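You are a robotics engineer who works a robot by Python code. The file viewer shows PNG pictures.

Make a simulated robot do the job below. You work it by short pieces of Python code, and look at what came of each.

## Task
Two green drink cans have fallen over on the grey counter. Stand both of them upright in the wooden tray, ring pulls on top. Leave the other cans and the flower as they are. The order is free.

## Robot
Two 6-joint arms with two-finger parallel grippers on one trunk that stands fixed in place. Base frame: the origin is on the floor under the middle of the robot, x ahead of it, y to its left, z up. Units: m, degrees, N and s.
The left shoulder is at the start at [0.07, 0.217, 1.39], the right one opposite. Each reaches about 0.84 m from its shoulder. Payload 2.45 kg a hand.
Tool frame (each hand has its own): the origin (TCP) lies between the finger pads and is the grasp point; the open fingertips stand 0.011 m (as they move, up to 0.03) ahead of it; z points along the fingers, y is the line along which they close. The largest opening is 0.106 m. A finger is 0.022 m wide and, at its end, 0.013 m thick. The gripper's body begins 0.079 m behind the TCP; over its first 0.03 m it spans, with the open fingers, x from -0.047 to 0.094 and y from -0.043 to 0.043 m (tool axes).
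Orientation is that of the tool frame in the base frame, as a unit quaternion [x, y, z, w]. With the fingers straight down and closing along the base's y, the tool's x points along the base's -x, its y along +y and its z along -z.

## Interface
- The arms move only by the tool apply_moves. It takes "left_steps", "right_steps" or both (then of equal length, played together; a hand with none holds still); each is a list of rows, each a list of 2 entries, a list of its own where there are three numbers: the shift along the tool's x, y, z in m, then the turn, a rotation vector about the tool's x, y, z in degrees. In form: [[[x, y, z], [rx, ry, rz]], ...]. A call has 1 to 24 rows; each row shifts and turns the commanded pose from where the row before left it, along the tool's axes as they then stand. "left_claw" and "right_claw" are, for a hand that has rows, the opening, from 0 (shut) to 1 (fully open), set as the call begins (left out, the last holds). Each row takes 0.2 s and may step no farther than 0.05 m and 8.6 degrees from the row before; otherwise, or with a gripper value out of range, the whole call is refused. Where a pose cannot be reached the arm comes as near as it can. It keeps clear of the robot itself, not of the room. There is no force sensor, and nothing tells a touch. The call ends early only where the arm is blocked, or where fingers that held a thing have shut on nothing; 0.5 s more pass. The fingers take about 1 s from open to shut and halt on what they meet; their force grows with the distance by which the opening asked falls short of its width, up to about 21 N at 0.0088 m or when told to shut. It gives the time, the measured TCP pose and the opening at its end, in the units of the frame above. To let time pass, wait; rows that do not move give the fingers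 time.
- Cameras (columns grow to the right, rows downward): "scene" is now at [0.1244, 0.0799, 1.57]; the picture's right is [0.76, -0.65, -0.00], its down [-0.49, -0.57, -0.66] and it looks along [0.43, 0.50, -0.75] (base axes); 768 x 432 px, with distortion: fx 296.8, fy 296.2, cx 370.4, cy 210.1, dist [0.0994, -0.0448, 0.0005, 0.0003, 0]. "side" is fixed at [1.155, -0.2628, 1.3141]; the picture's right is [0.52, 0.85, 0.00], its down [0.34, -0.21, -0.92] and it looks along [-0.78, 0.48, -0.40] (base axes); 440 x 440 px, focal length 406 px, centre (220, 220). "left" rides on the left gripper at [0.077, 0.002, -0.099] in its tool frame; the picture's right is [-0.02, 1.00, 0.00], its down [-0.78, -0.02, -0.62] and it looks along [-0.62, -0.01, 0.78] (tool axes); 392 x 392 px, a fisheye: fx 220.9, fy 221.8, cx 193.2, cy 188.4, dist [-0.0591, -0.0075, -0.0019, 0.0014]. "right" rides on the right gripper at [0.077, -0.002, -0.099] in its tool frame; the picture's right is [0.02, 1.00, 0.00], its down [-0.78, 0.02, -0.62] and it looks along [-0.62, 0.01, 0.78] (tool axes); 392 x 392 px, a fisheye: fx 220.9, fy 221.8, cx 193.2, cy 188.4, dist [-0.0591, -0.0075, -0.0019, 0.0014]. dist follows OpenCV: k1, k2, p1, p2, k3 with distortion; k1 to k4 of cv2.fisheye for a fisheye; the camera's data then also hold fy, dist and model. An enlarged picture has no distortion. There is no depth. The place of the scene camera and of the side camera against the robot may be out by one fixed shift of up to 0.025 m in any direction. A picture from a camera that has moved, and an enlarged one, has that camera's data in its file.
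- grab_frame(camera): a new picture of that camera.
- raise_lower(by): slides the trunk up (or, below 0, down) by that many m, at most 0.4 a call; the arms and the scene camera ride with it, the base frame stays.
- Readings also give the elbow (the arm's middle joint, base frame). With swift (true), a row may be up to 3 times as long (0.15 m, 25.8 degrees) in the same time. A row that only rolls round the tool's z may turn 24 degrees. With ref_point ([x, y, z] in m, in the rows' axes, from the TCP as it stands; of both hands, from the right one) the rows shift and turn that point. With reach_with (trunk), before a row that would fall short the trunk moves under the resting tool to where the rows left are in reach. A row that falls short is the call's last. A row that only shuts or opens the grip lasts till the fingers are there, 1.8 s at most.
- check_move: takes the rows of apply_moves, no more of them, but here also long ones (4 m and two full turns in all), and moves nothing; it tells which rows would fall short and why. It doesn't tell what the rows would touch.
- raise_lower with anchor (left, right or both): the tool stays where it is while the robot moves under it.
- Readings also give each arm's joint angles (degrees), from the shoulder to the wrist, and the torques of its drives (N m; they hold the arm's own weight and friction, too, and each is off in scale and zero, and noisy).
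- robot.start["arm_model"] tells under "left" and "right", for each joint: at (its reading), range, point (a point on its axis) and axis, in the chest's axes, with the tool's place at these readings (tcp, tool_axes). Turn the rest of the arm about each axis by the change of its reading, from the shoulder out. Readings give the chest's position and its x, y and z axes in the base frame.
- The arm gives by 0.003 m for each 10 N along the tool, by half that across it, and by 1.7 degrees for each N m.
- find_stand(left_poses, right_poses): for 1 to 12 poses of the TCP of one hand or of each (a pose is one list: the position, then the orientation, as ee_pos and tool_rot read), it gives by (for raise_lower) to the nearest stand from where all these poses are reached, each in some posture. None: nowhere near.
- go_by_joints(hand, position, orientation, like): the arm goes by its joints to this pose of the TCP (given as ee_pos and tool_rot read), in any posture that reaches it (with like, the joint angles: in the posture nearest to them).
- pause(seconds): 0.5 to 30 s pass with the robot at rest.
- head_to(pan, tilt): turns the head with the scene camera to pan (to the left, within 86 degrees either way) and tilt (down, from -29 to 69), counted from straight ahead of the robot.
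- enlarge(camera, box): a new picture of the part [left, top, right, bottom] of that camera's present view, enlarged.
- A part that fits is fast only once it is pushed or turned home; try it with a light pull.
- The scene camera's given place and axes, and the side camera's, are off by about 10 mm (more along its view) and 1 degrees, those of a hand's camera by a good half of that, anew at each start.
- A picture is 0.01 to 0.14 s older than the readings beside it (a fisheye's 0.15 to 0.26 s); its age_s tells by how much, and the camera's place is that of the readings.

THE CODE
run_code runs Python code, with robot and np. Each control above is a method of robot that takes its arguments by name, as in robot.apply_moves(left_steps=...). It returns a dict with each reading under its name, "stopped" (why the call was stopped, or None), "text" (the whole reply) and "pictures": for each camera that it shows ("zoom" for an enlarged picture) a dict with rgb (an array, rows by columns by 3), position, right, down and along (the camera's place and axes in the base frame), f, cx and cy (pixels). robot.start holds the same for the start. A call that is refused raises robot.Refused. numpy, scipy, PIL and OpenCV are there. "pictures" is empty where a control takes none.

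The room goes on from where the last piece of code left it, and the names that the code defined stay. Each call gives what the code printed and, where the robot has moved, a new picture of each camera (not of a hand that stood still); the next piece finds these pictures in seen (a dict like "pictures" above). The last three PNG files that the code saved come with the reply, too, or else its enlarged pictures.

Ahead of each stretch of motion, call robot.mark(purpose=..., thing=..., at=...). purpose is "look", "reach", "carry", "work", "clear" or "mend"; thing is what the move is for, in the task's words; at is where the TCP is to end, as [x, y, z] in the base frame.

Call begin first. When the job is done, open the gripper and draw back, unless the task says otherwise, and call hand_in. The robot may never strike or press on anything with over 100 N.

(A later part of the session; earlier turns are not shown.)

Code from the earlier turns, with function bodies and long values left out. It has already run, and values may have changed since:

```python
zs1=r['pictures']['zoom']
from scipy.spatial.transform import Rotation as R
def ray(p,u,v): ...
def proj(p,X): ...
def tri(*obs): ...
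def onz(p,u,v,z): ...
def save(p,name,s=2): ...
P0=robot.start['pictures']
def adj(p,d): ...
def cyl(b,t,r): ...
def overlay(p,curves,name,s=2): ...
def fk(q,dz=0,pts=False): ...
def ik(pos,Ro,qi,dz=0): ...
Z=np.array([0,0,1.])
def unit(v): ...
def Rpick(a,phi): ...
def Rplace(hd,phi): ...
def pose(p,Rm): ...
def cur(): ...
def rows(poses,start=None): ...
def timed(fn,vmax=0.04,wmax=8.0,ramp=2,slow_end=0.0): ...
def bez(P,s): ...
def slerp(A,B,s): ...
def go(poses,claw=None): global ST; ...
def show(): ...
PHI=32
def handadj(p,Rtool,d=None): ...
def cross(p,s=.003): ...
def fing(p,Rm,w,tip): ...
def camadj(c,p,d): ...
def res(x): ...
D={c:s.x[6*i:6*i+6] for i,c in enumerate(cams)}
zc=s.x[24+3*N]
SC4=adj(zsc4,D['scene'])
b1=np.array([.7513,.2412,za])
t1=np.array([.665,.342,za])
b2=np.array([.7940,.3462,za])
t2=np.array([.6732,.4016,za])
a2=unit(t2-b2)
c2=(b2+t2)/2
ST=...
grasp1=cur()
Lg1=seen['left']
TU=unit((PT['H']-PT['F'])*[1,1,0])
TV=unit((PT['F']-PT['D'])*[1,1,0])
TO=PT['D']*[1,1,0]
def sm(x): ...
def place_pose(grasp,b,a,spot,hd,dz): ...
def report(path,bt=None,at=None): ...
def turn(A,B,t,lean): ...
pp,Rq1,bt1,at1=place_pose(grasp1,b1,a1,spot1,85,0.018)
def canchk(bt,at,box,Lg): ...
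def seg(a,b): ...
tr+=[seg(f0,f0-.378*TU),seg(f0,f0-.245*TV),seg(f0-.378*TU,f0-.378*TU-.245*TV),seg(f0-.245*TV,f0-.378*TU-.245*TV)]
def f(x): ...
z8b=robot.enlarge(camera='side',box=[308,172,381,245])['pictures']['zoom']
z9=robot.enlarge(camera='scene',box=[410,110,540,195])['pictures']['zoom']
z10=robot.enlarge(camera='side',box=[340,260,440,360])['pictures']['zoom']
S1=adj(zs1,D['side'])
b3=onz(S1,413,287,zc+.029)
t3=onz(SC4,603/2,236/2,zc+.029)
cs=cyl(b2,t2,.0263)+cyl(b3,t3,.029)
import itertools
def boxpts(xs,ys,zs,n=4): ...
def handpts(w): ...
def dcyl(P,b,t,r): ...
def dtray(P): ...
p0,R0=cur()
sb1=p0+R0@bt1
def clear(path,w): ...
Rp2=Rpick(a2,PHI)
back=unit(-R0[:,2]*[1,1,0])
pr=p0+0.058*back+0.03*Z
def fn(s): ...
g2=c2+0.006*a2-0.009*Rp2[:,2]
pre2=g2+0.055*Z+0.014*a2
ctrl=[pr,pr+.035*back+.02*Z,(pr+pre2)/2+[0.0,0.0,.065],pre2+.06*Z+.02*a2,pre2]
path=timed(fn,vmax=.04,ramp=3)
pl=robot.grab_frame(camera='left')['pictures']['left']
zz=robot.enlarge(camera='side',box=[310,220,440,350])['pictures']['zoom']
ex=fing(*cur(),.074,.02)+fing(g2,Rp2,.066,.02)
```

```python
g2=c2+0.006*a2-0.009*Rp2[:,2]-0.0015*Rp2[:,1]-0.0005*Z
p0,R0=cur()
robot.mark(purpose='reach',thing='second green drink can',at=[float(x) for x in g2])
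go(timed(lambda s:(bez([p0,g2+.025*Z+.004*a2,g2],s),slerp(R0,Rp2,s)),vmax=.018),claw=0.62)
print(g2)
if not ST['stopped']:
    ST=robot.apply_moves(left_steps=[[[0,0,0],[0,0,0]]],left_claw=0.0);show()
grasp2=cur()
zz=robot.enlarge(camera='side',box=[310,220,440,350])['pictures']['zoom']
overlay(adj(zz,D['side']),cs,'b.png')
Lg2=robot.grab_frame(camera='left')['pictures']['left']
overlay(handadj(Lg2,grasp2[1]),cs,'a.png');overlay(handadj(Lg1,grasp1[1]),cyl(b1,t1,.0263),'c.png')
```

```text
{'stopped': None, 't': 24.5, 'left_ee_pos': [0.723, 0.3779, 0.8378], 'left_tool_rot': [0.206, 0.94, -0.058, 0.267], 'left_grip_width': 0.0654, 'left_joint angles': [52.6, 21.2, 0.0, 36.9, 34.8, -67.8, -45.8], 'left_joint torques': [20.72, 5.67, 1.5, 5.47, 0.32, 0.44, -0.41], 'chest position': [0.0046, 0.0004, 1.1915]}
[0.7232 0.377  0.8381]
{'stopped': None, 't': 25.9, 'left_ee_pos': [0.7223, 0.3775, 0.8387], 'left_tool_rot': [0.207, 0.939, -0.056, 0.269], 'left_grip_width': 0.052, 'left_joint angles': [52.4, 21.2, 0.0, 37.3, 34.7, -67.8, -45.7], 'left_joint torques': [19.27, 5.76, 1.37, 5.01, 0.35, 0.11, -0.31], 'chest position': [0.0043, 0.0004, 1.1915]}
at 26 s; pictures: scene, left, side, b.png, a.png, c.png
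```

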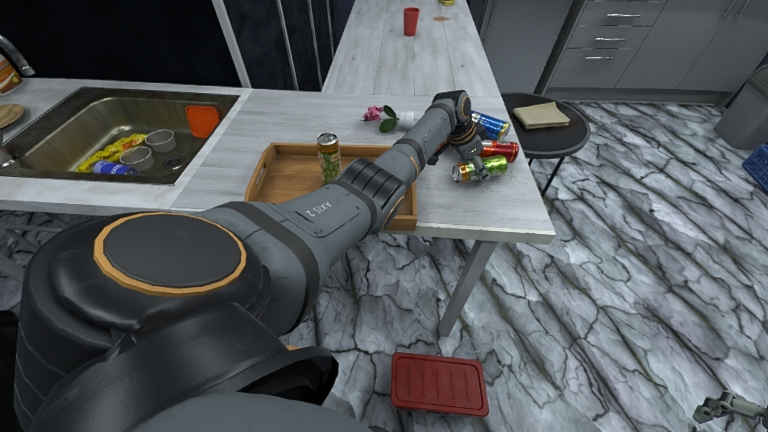

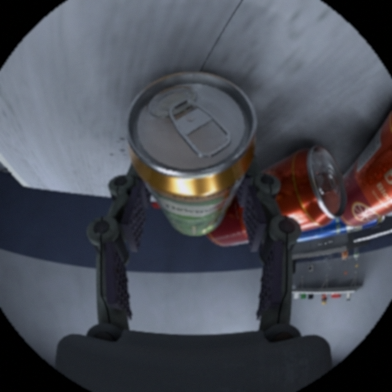

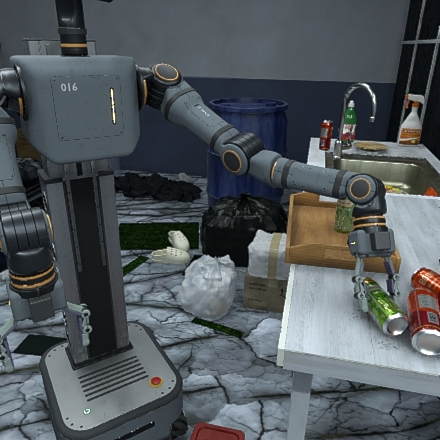

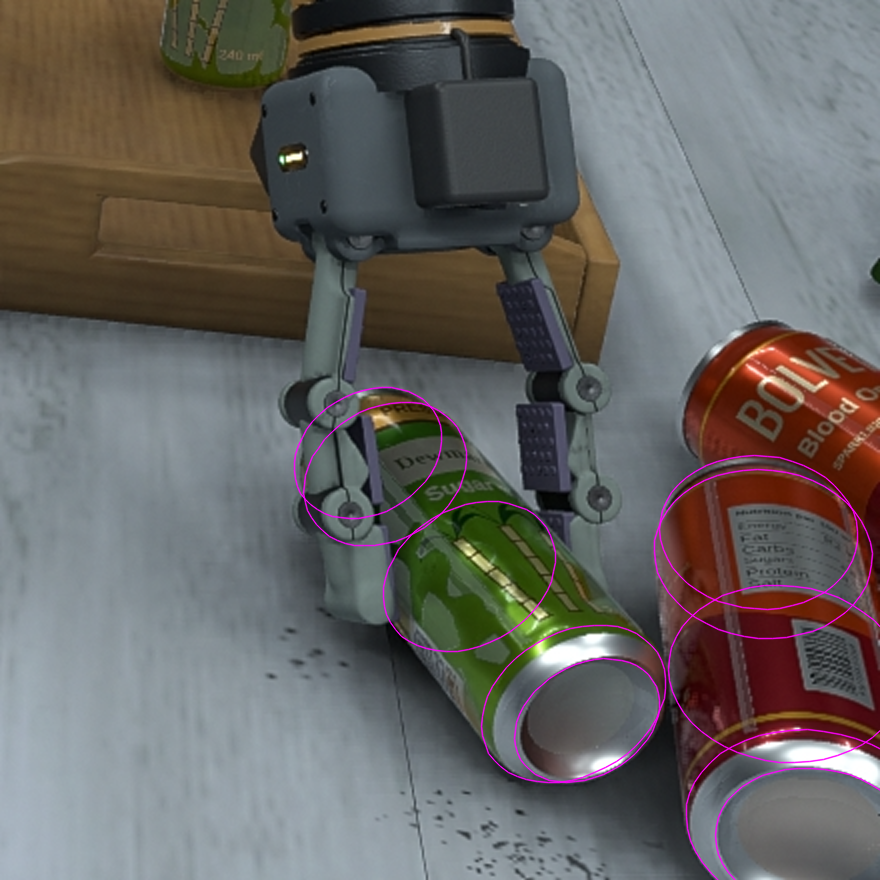

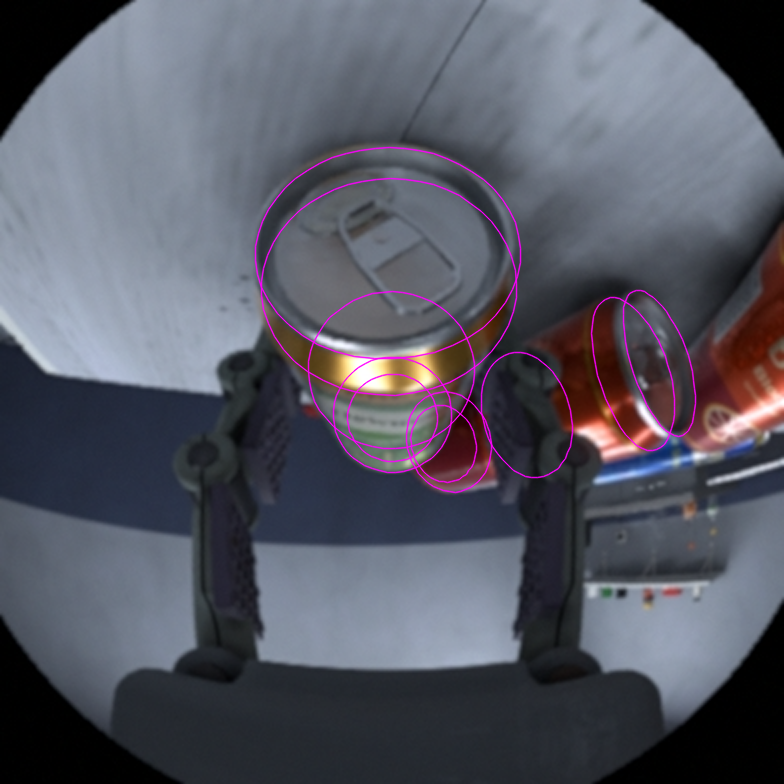

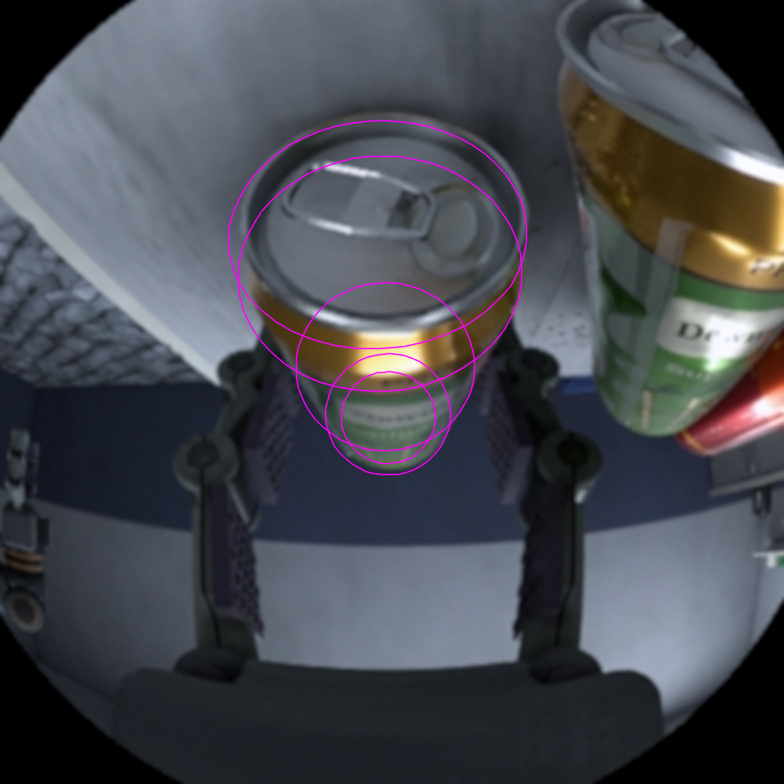

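```python
a2h=unit(np.cross(grasp2[1][:,1],Z));a2h*=np.sign(a2h@a2)
spot2=TO+0.095*TU+0.145*TV
pp,Rq2,bt2,at2=place_pose(grasp2,b2,a2h,spot2,68,0.018);print(spot2,pp,bt2,at2)
p0,R0=cur()
ctrl=[p0,p0+.14*Z-.02*R0[:,1]+.02*a2,p0*.75+pp*.25+[0.005,0.005,.135],p0*.25+pp*.75+[0.005,0.005,.085],pp+.11*Z,pp]
path=timed(lambda s:(bez(ctrl,s),turn(R0,Rq2,sm((s-.07)/.76),15)),vmax=.04,ramp=3)
print(len(path));report(path,bt2,at2);clear(path,.052);clear([(pp-.02*Z,Rq2)],.075)
print([round(dtray(np.vstack(cyl(p+Rm@bt2,p+Rm@(bt2+.133*at2),.0263))),3) for p,Rm in path])
print([round(dcyl(np.vstack(cyl(p+Rm@bt2,p+Rm@(bt2+.133*at2),.0263)),sb1,sb1+.135*Z,.0263),3) for p,Rm in path])
print(robot.check_move(left_steps=rows(path))['text'])
```

```text
[0.5    0.5248 0.    ] [0.4956 0.5182 0.9104] [-0.0623  0.0016  0.0479] [ 0.849  -0.     -0.5283]
22
[0.72  0.377 0.849] [ 52.  21.   0.  39.  35. -69. -45.] 0.0 elbow z 1.05 can low 0.816 u -0.246..-0.106
[0.716 0.376 0.871] [ 51.  22.   0.  45.  35. -73. -42.] 0.0 elbow z 1.04 can low 0.837 u -0.243..-0.103
[0.706 0.379 0.903] [ 49.  24.   0.  54.  35. -79. -40.] 0.0 elbow z 1.04 can low 0.868 u -0.235..-0.095
[0.693 0.387 0.932] [ 47.  26.   0.  63.  33. -84. -41.] 0.0 elbow z 1.03 can low 0.896 u -0.220..-0.080
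[0.682 0.395 0.947] [ 45.  26.   0.  69.  30. -87. -45.] 0.0 elbow z 1.02 can low 0.908 u -0.206..-0.066
[0.672 0.402 0.957] [ 43.  27.   0.  74.  26. -89. -49.] 0.0 elbow z 1.02 can low 0.914 u -0.193..-0.053
[0.662 0.41  0.964] [ 41.  27.   0.  78.  22. -91. -53.] 0.0 elbow z 1.01 can low 0.916 u -0.180..-0.040
[0.651 0.418 0.97 ] [ 40.  27.   0.  82.  17. -93. -58.] 0.0 elbow z 1.01 can low 0.917 u -0.166..-0.026
[0.641 0.426 0.974] [ 38.  26.   0.  85.  12. -95. -63.] 0.0 elbow z 1.00 can low 0.916 u -0.153..-0.013
[0.631 0.433 0.977] [ 37.  26.   0.  88.   7. -96. -69.] 0.0 elbow z 1.00 can low 0.915 u -0.138..-0.000
[0.62  0.441 0.98 ] [ 35.  25.   0.  91.   2. -97. -75.] 0.0 elbow z 0.99 can low 0.913 u -0.122..0.012
[0.61  0.448 0.982] [ 34.  25.   0.  93.  -4. -98. -81.] 0.0 elbow z 0.98 can low 0.911 u -0.105..0.023
[0.599 0.456 0.984] [ 32.  24.   0.  95.  -8. -99. -87.] 0.0 elbow z 0.98 can low 0.909 u -0.087..0.034
[0.587 0.463 0.985] [ 30.  24.   0.  97. -13. -99. -93.] 0.0 elbow z 0.97 can low 0.907 u -0.069..0.043
[0.576 0.471 0.985] [  28.   24.    0.   99.  -17.  -99. -100.] 0.0 elbow z 0.97 can low 0.905 u -0.050..0.053
[0.564 0.479 0.985] [  25.   25.    0.  101.  -20.  -98. -106.] 0.0 elbow z 0.96 can low 0.904 u -0.029..0.061
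[0.551 0.487 0.984] [  22.   26.    0.  103.  -22.  -98. -112.] 0.0 elbow z 0.96 can low 0.903 u -0.007..0.070
[0.537 0.495 0.982] [  19.   28.    0.  106.  -22.  -97. -117.] 0.0 elbow z 0.95 can low 0.901 u 0.017..0.081
[0.514 0.508 0.97 ] [  12.   33.    0.  109.  -20.  -96. -119.] 0.0 elbow z 0.96 can low 0.892 u 0.049..0.102
[0.499 0.517 0.943] [   6.   37.    0.  110.  -17.  -94. -113.] 0.0 elbow z 0.96 can low 0.865 u 0.066..0.119
[0.496 0.518 0.921] [   4.   36.    0.  109.  -18.  -91. -112.] 0.0 elbow z 0.95 can low 0.843 u 0.069..0.122
[0.496 0.518 0.91 ] [   3.   35.    0.  107.  -19.  -90. -111.] 0.0 elbow z 0.95 can low 0.832 u 0.069..0.122
can1 0.196 can2 -0.003 red 0.016 tray 0.035 low 0.825
can1 0.195 can2 -0.000 red 0.026 tray 0.044 low 0.846
can1 0.188 can2 0.025 red 0.048 tray 0.068 low 0.877
can1 0.179 can2 0.053 red 0.073 tray 0.096 low 0.903
can1 0.177 can2 0.063 red 0.090 tray 0.115 low 0.914
can1 0.176 can2 0.069 red 0.105 tray 0.127 low 0.921
can1 0.171 can2 0.076 red 0.118 tray 0.114 low 0.926
can1 0.169 can2 0.083 red 0.129 tray 0.102 low 0.930
can1 0.169 can2 0.089 red 0.137 tray 0.092 low 0.934
can1 0.171 can2 0.098 red 0.145 tray 0.085 low 0.936
can1 0.176 can2 0.110 red 0.152 tray 0.081 low 0.938
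can1 0.181 can2 0.123 red 0.159 tray 0.080 low 0.940
can1 0.170 can2 0.136 red 0.165 tray 0.078 low 0.942
can1 0.154 can2 0.144 red 0.172 tray 0.080 low 0.945
can1 0.138 can2 0.149 red 0.179 tray 0.085 low 0.948
can1 0.122 can2 0.154 red 0.187 tray 0.094 low 0.951
can1 0.107 can2 0.160 red 0.196 tray 0.102 low 0.954
can1 0.090 can2 0.168 red 0.206 tray 0.099 low 0.956
can1 0.064 can2 0.178 red 0.222 tray 0.089 low 0.949
can1 0.044 can2 0.178 red 0.228 tray 0.074 low 0.922
can1 0.040 can2 0.173 red 0.225 tray 0.059 low 0.900
can1 0.040 can2 0.170 red 0.222 tray 0.048 low 0.889
can1 0.030 can2 0.154 red 0.206 tray 0.029 low 0.869
[0.106, 0.103, 0.097, 0.091, 0.089, 0.088, 0.091, 0.095, 0.1, 0.098, 0.093, 0.083, 0.065, 0.051, 0.042, 0.039, 0.042, 0.042, 0.05, 0.054, 0.057, 0.057]
[0.29, 0.286, 0.278, 0.263, 0.249, 0.236, 0.222, 0.208, 0.196, 0.185, 0.175, 0.167, 0.16, 0.154, 0.147, 0.14, 0.125, 0.107, 0.079, 0.062, 0.059, 0.059]
every row is in reach
at 26 s; pictures: scene, side
```

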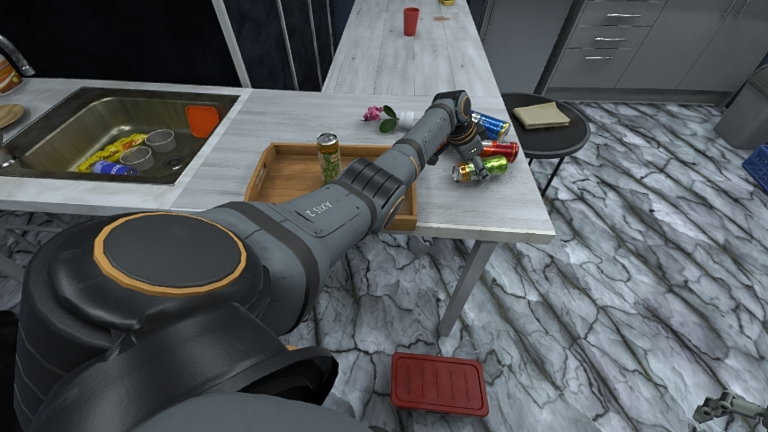

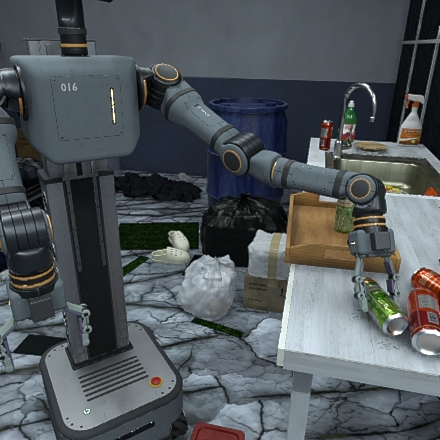

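```python
robot.mark(purpose='carry',thing='second green drink can',at=[float(x) for x in pp-.02*Z])
go(path)
zz=canchk(bt2,at2,[285,150,395,260],Lg2)
z7b=robot.enlarge(camera='scene',box=[250,100,430,230])['pictures']['zoom'];p,Rm=cur()
overlay(adj(z7b,D['scene']),tr,'c.png',2)
```

```text
{'stopped': None, 't': 30.7, 'left_ee_pos': [0.4982, 0.5174, 0.9074], 'left_tool_rot': [0.725, 0.491, 0.4, -0.272], 'left_grip_width': 0.052, 'left_joint angles': [3.4, 34.9, 0.0, 107.9, -19.3, -90.5, -111.1], 'left_joint torques': [11.76, 11.26, 1.33, 4.73, -1.8, 0.47, -0.35], 'chest position': [0.0035, 0.0013, 1.1916]}
bottom [0.5023 0.5237 0.8291] axis [0.0032 0.0038 1.    ]
at 31 s; pictures: scene, left, side, a.png, b.png, c.png
```

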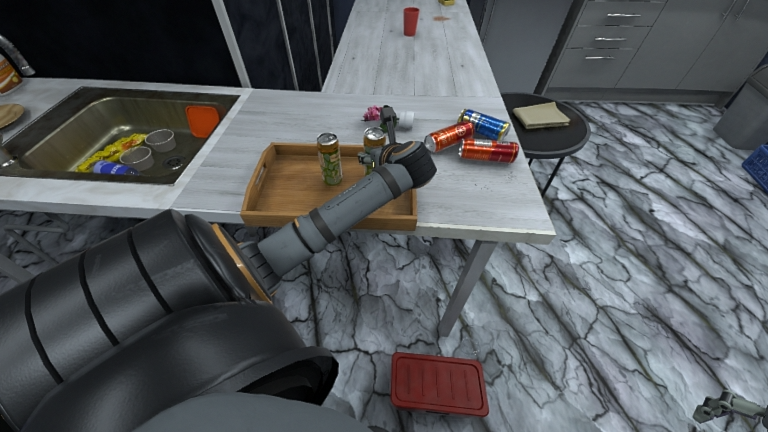

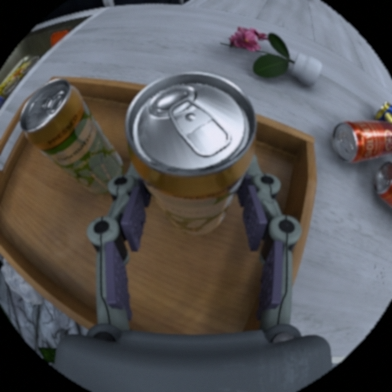

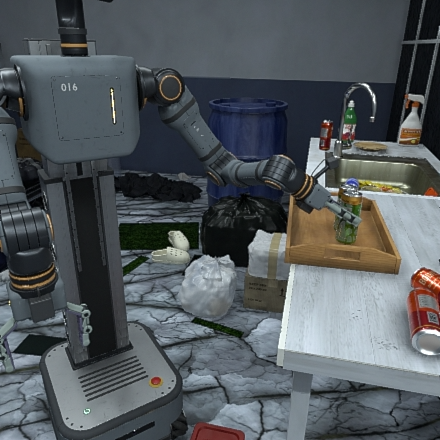

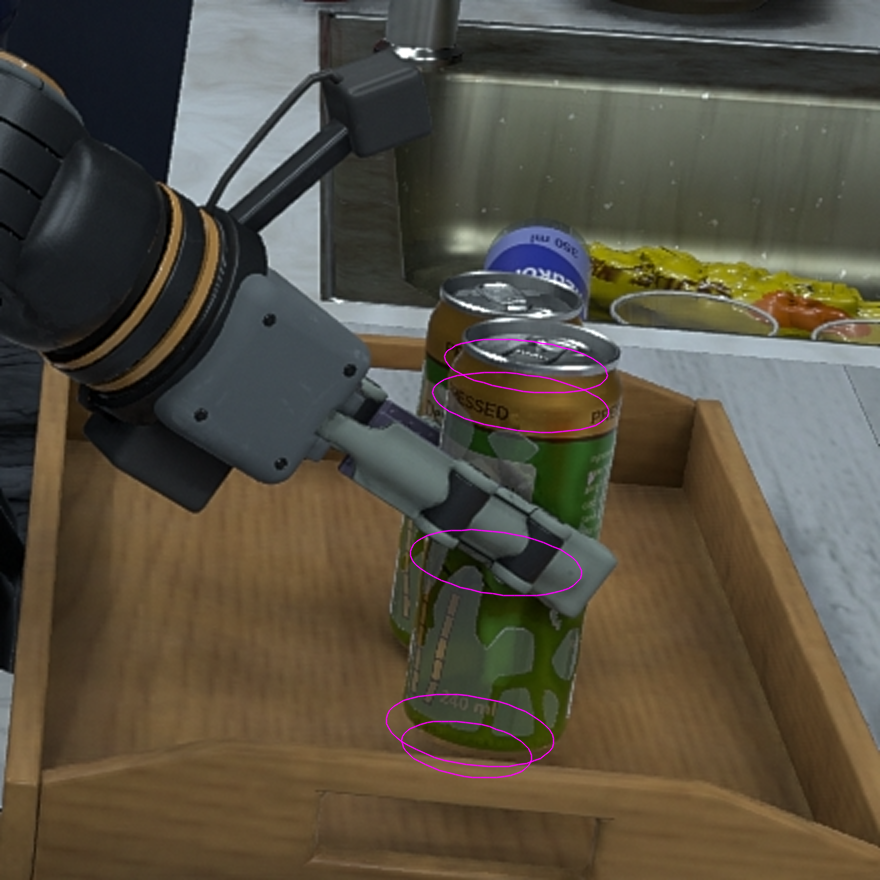

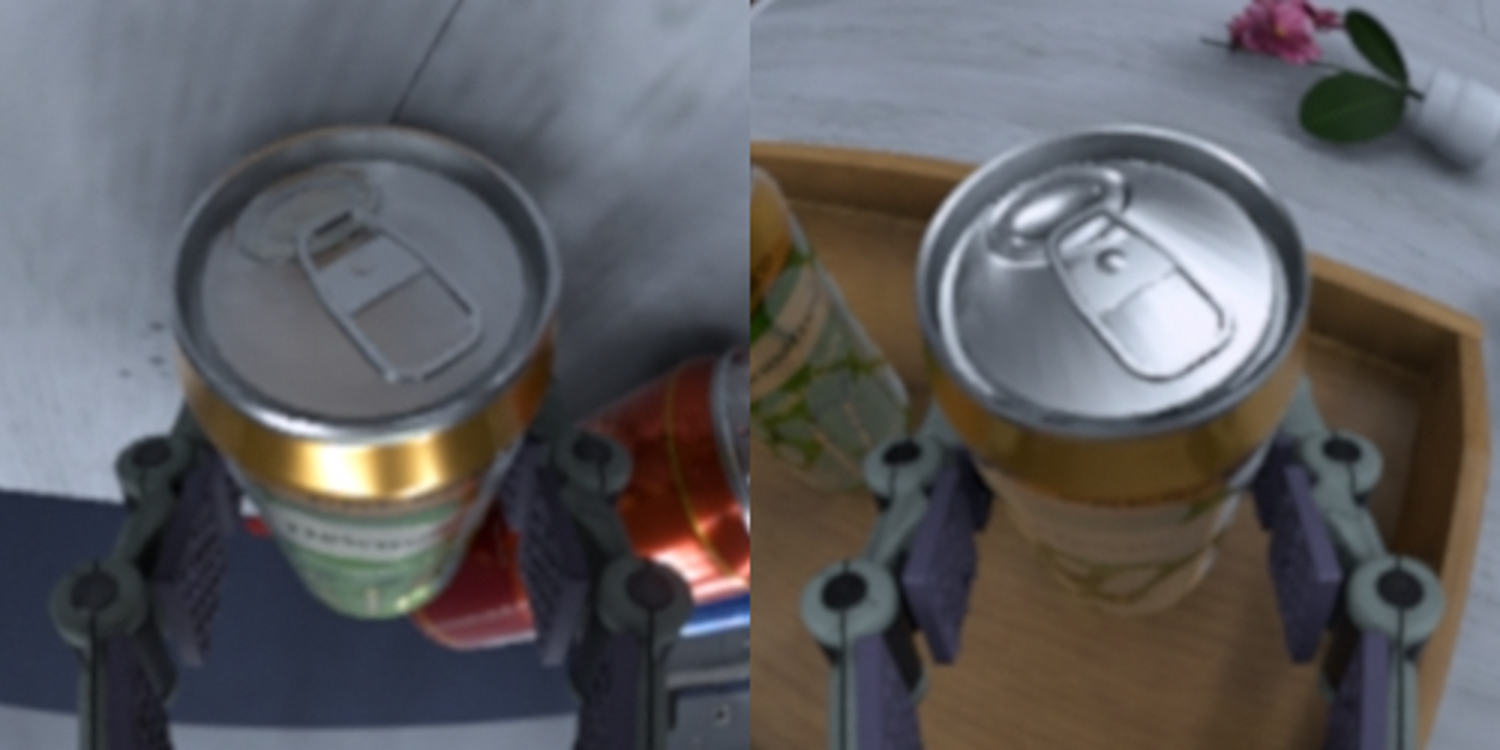

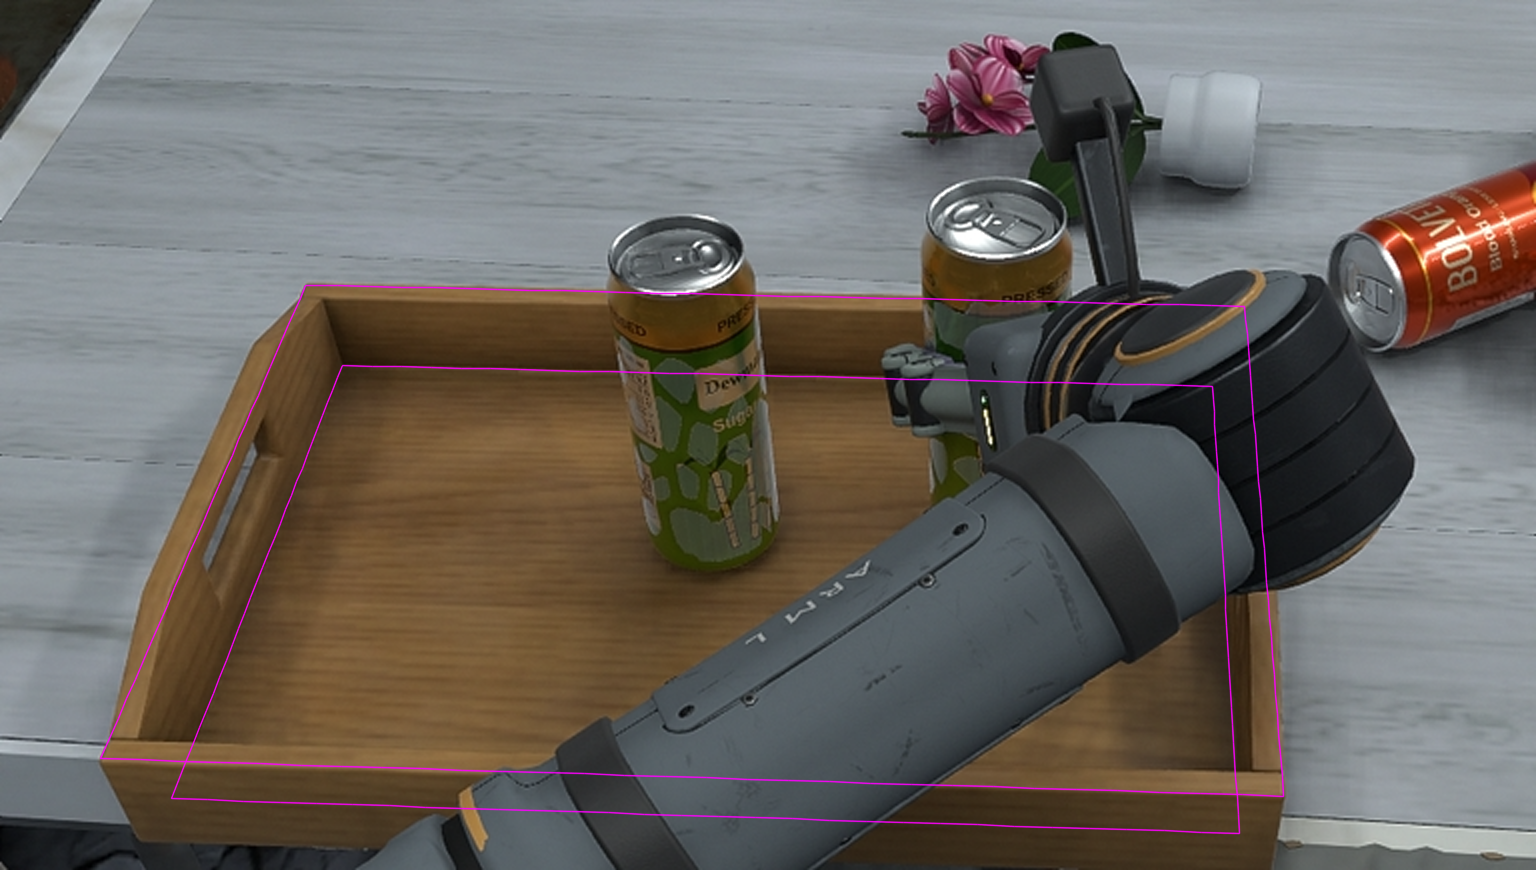

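```python
A7=adj(z7b,D['scene']);AS=adj(zz,D['side'])
X1,e1=tri((A7,677/2,253/2),(AS,512/2,294/2));X2,e2=tri((A7,997/2,216/2),(AS,541/2,345/2))
print(X1,e1,X2,e2,'gap',X2[2]-X1[2],'by readings',(p+Rm@bt2)[2]-0.8115)
```

```text
[0.421  0.6127 0.9466] [0.0004546300245274763, 0.0004546300245276992] [0.5006 0.5334 0.9669] [0.0007124311480737881, 0.0007124311480737053] gap 0.020310912481307453 by readings 0.017644397401739176
at 31 s; pictures: none, as the robot has not moved
```

```python
p0,R0=cur();pe=p0-0.02*Z
robot.mark(purpose='carry',thing='second green drink can',at=[float(x) for x in pe])
go([(p0-d*Z,R0) for d in(0.0075,0.014,0.018,0.020)])
zz=canchk(bt2,at2,[285,150,395,260],Lg2)
z7c=robot.enlarge(camera='scene',box=[250,100,430,230])['pictures']['zoom']
overlay(adj(z7c,D['scene']),tr,'c.png',2)
print(proj(AS,[X2[0],X2[1],X1[2]])*2,proj(adj(z7c,D['scene']),[X2[0],X2[1],X1[2]])*2)
```

```text
{'stopped': None, 't': 31.8, 'left_ee_pos': [0.4961, 0.5181, 0.8897], 'left_tool_rot': [0.725, 0.491, 0.4, -0.272], 'left_grip_width': 0.052, 'left_joint angles': [2.4, 33.2, 0.0, 106.0, -21.1, -87.9, -110.1], 'left_joint torques': [11.63, 10.23, 1.44, 4.77, -1.89, 0.49, -0.31], 'chest position': [0.0035, 0.0012, 1.1916]}
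bottom [0.5002 0.5244 0.8114] axis [0.0032 0.0038 1.    ]
[[533.3863 404.5361]] [[996.9424 268.0688]]
at 32 s; pictures: scene, left, side, a.png, b.png, c.png
```

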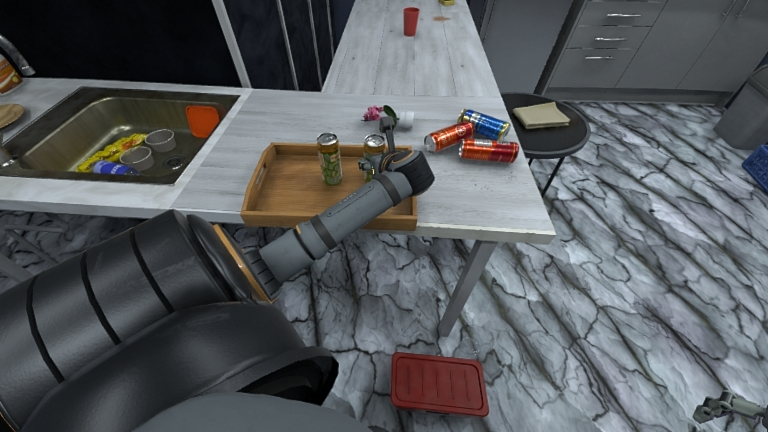

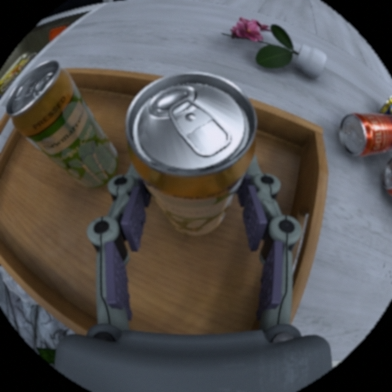

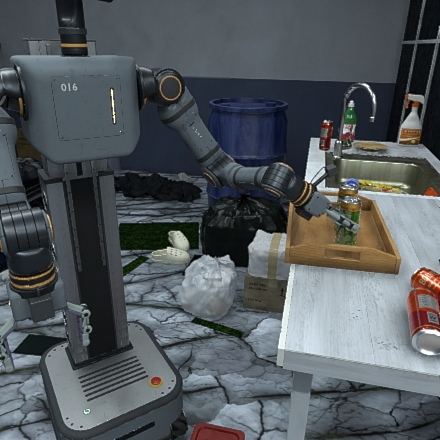

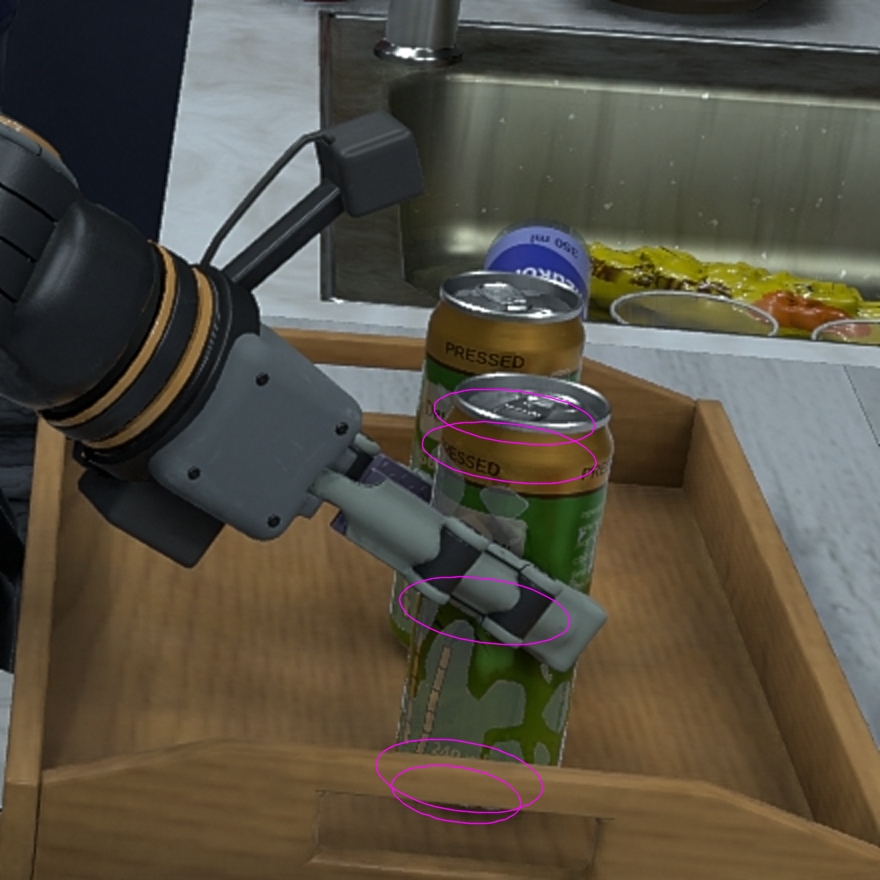

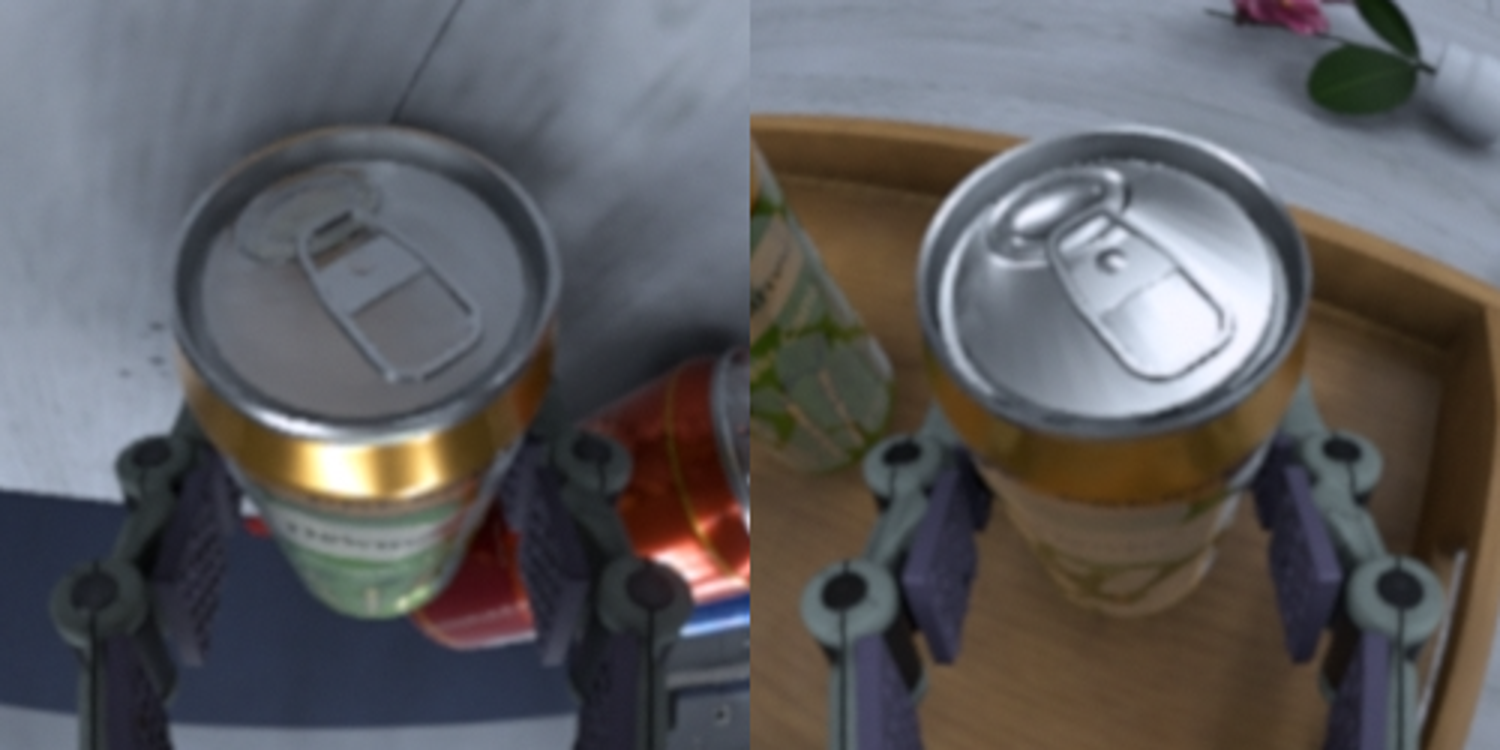

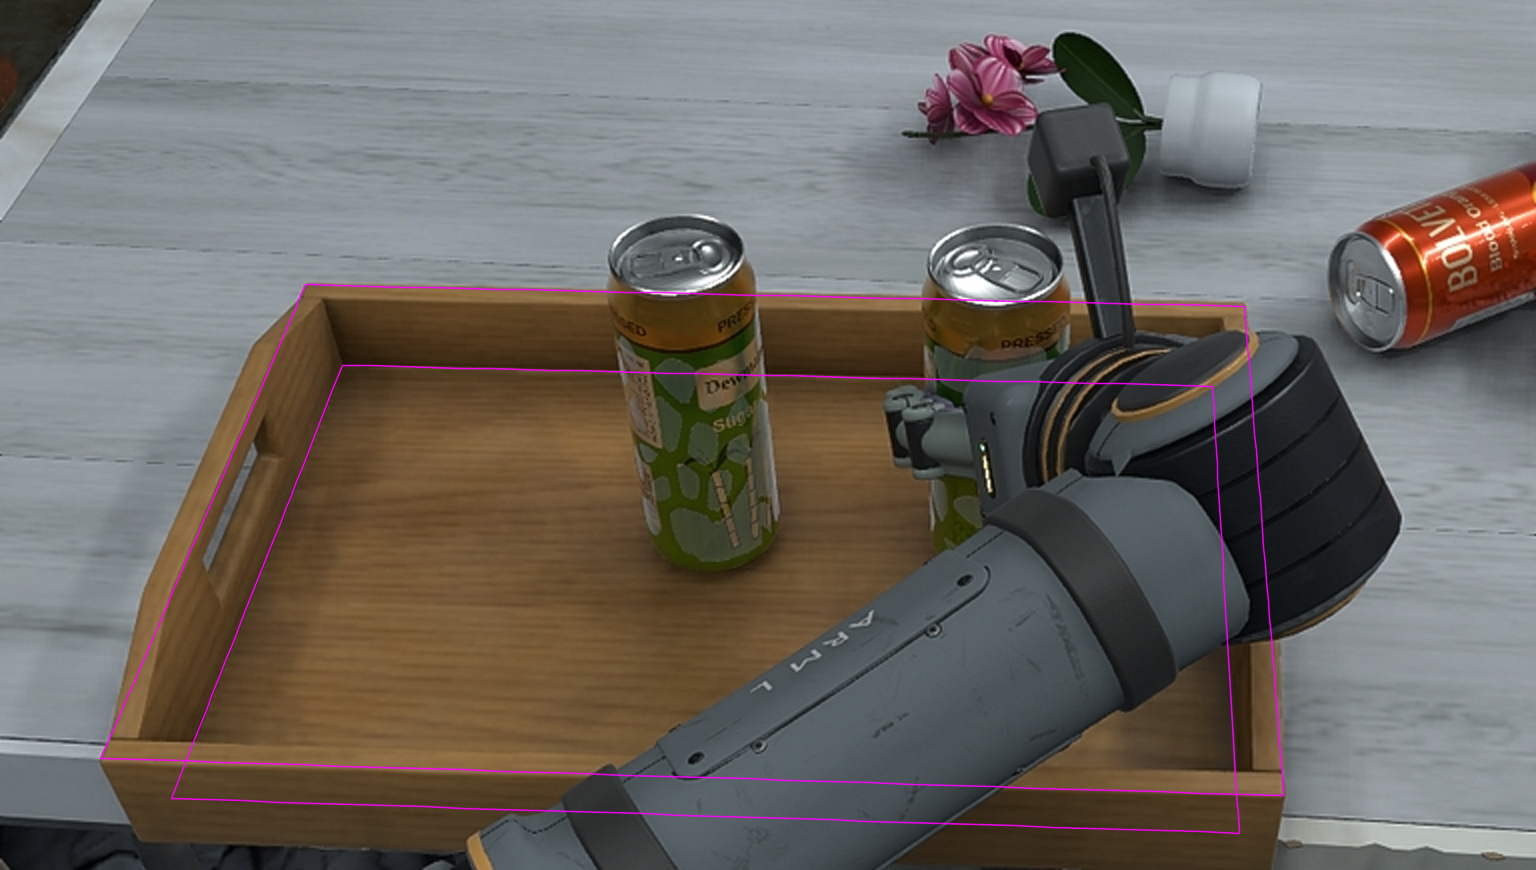

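```python
p0,R0=cur()
robot.mark(purpose='clear',thing='second green drink can',at=[float(x) for x in p0-.002*Z])
go([(p0-.002*Z,R0)]*2,claw=0.76)
p0,R0=cur();back=unit(-R0[:,2]*[1,1,0]);pe=p0+0.115*back+0.085*Z
path=timed(lambda s:(p0+(pe-p0)*s,R0),vmax=.035,ramp=2);report(path);clear(path,.106)
print(robot.check_move(left_steps=rows(path))['text'])
save(robot.enlarge(camera='side',box=[285,150,395,260])['pictures']['zoom'],'a.png',2)
```

```text
{'stopped': None, 't': 32.6, 'left_ee_pos': [0.4977, 0.5169, 0.8869], 'left_tool_rot': [0.724, 0.489, 0.403, -0.272], 'left_grip_width': 0.0806, 'left_joint angles': [2.2, 32.7, 0.0, 105.7, -22.0, -87.2, -109.8], 'left_joint torques': [11.35, 9.21, 1.54, 4.14, -1.39, 0.19, -0.33], 'chest position': [0.0033, 0.0009, 1.1916]}
[0.494 0.507 0.895] [   2.   31.    0.  107.  -23.  -88. -111.] 0.0 elbow z 0.94 
[0.486 0.488 0.91 ] [   2.   29.    0.  112.  -25.  -92. -113.] 0.0 elbow z 0.93 
[0.476 0.464 0.929] [   2.   25.    0.  117.  -29.  -96. -117.] 0.0 elbow z 0.92 
[0.466 0.439 0.949] [   3.   20.    0.  121.  -35.  -99. -123.] 0.0 elbow z 0.91 
[0.459 0.42  0.964] [   4.   14.    0.  125.  -40. -100. -128.] 0.0 elbow z 0.91 
[0.455 0.41  0.972] [   4.   10.    0.  126.  -44. -100. -131.] 0.0 elbow z 0.90 
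can1 0.026 can2 0.136 red 0.192 tray 0.020 low 0.874
can1 0.043 can2 0.139 red 0.199 tray 0.026 low 0.889
can1 0.066 can2 0.148 red 0.211 tray 0.044 low 0.908
can1 0.090 can2 0.157 red 0.228 tray 0.063 low 0.928
can1 0.112 can2 0.169 red 0.244 tray 0.078 low 0.943
can1 0.123 can2 0.176 red 0.252 tray 0.086 low 0.951
every row is in reach
at 33 s; pictures: scene, left, side, a.png
```

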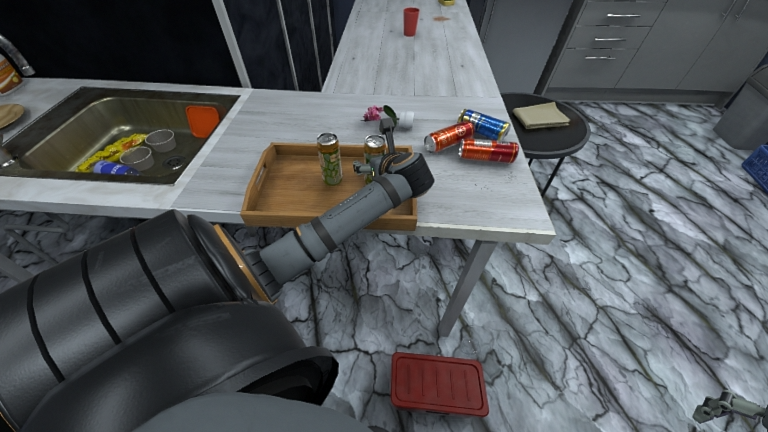

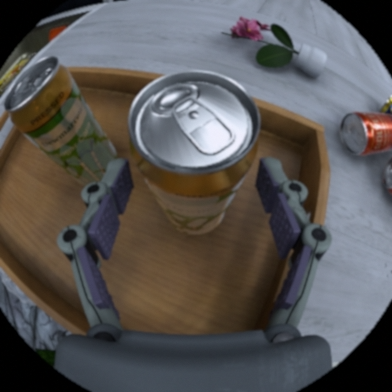

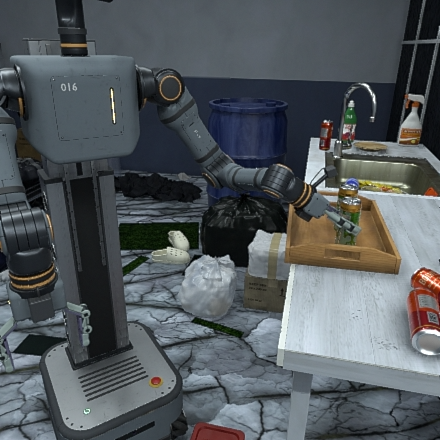

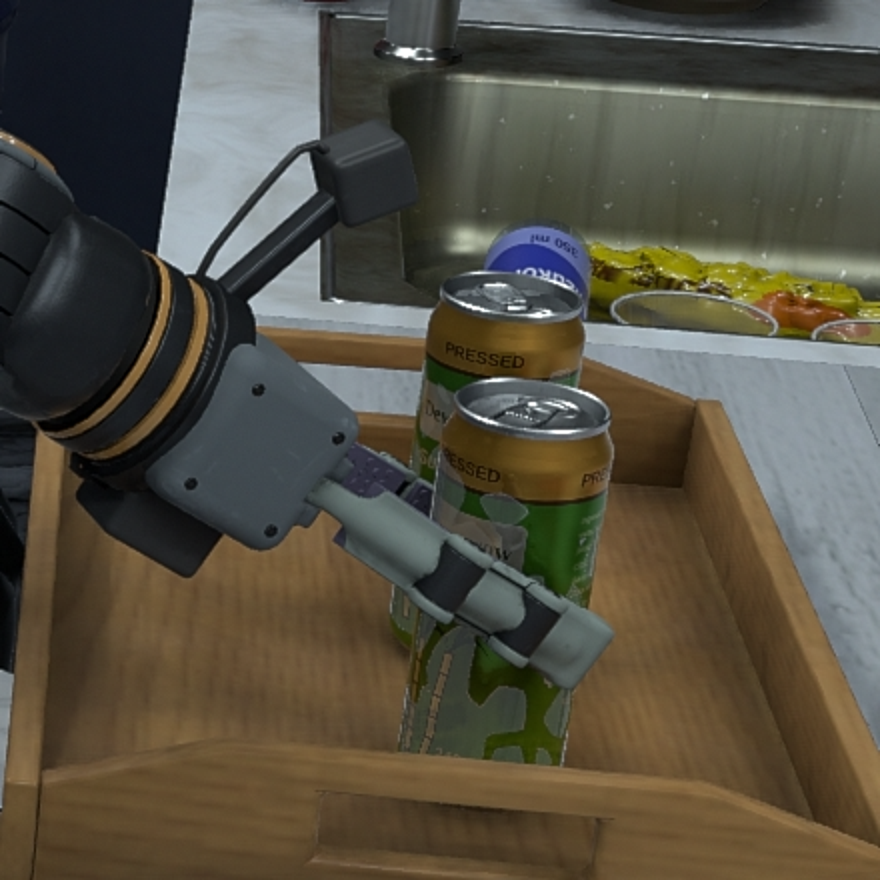

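```python
robot.mark(purpose='clear',thing='second green drink can',at=[float(x) for x in pe])
go(path,claw=1.0)
save(robot.enlarge(camera='scene',box=[230,90,540,240])['pictures']['zoom'],'a.png',2)
sd=robot.grab_frame(camera='side')['pictures']['side']
save(np.hstack([P0['side']['rgb'][140:400,260:440],sd['rgb'][140:400,260:440]]),'b.png',3)
```

```text
{'stopped': None, 't': 34.4, 'left_ee_pos': [0.4532, 0.4129, 0.9703], 'left_tool_rot': [0.724, 0.49, 0.401, -0.273], 'left_grip_width': 0.1056, 'left_joint angles': [3.9, 11.1, 0.0, 127.1, -42.9, -101.0, -130.5], 'left_joint torques': [10.69, 4.26, 1.67, 3.98, -1.21, 0.7, -0.34], 'chest position': [0.0028, 0.0012, 1.1913]}
at 34 s; pictures: scene, left, side, a.png, b.png
```

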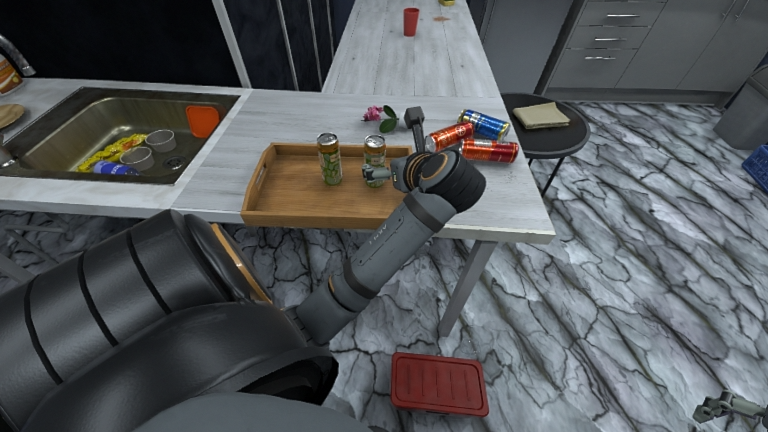

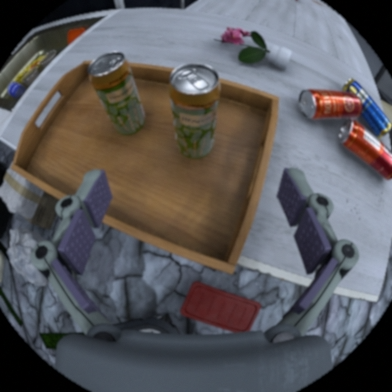

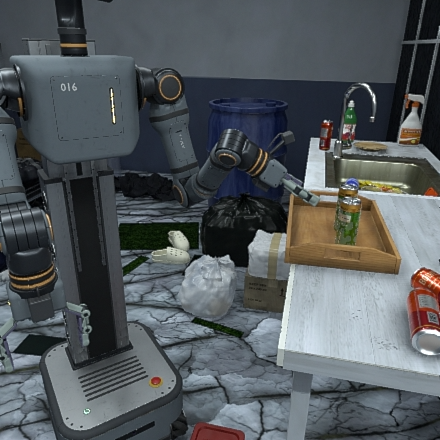

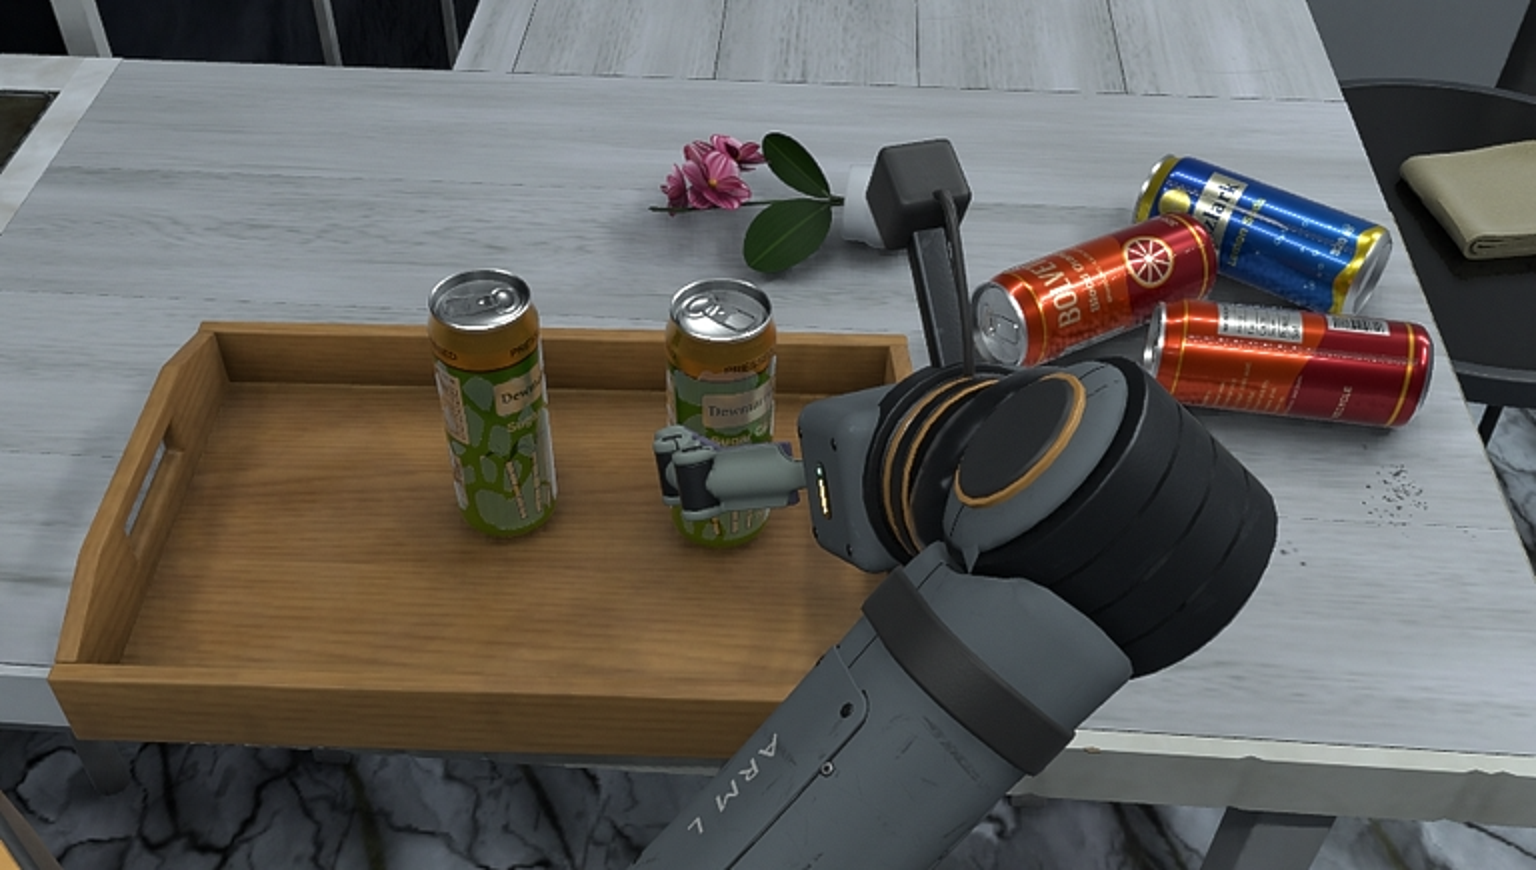

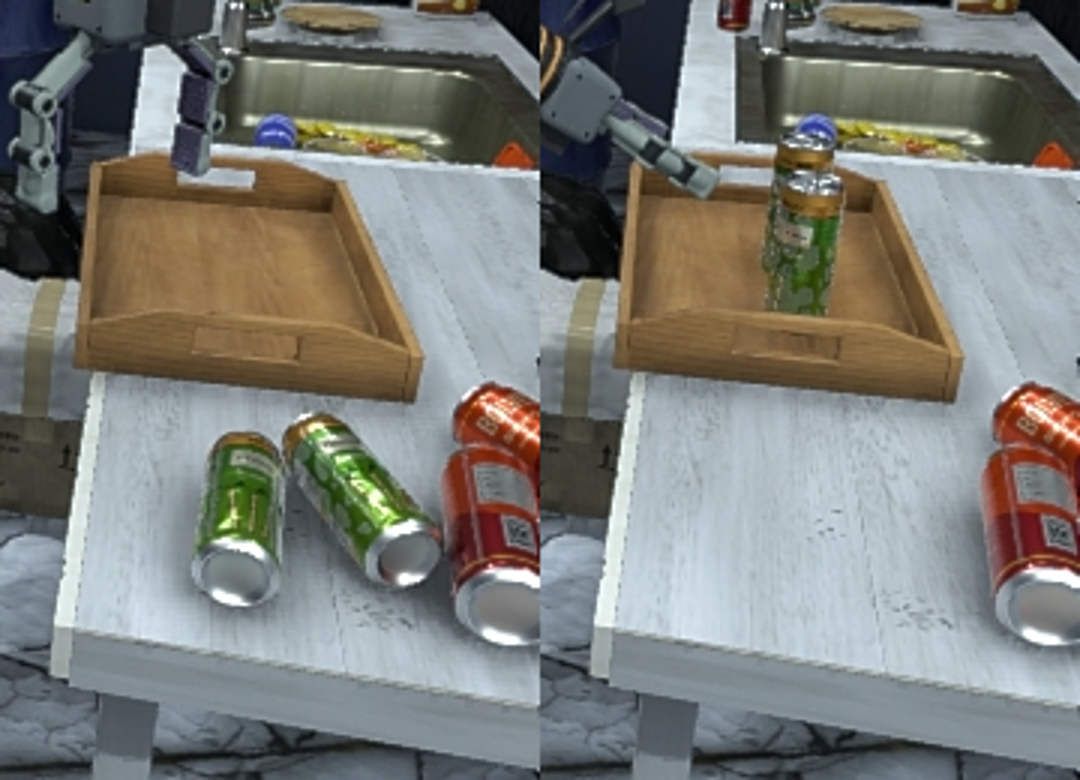

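Request:
hand_in()

```text
Handed in.
```

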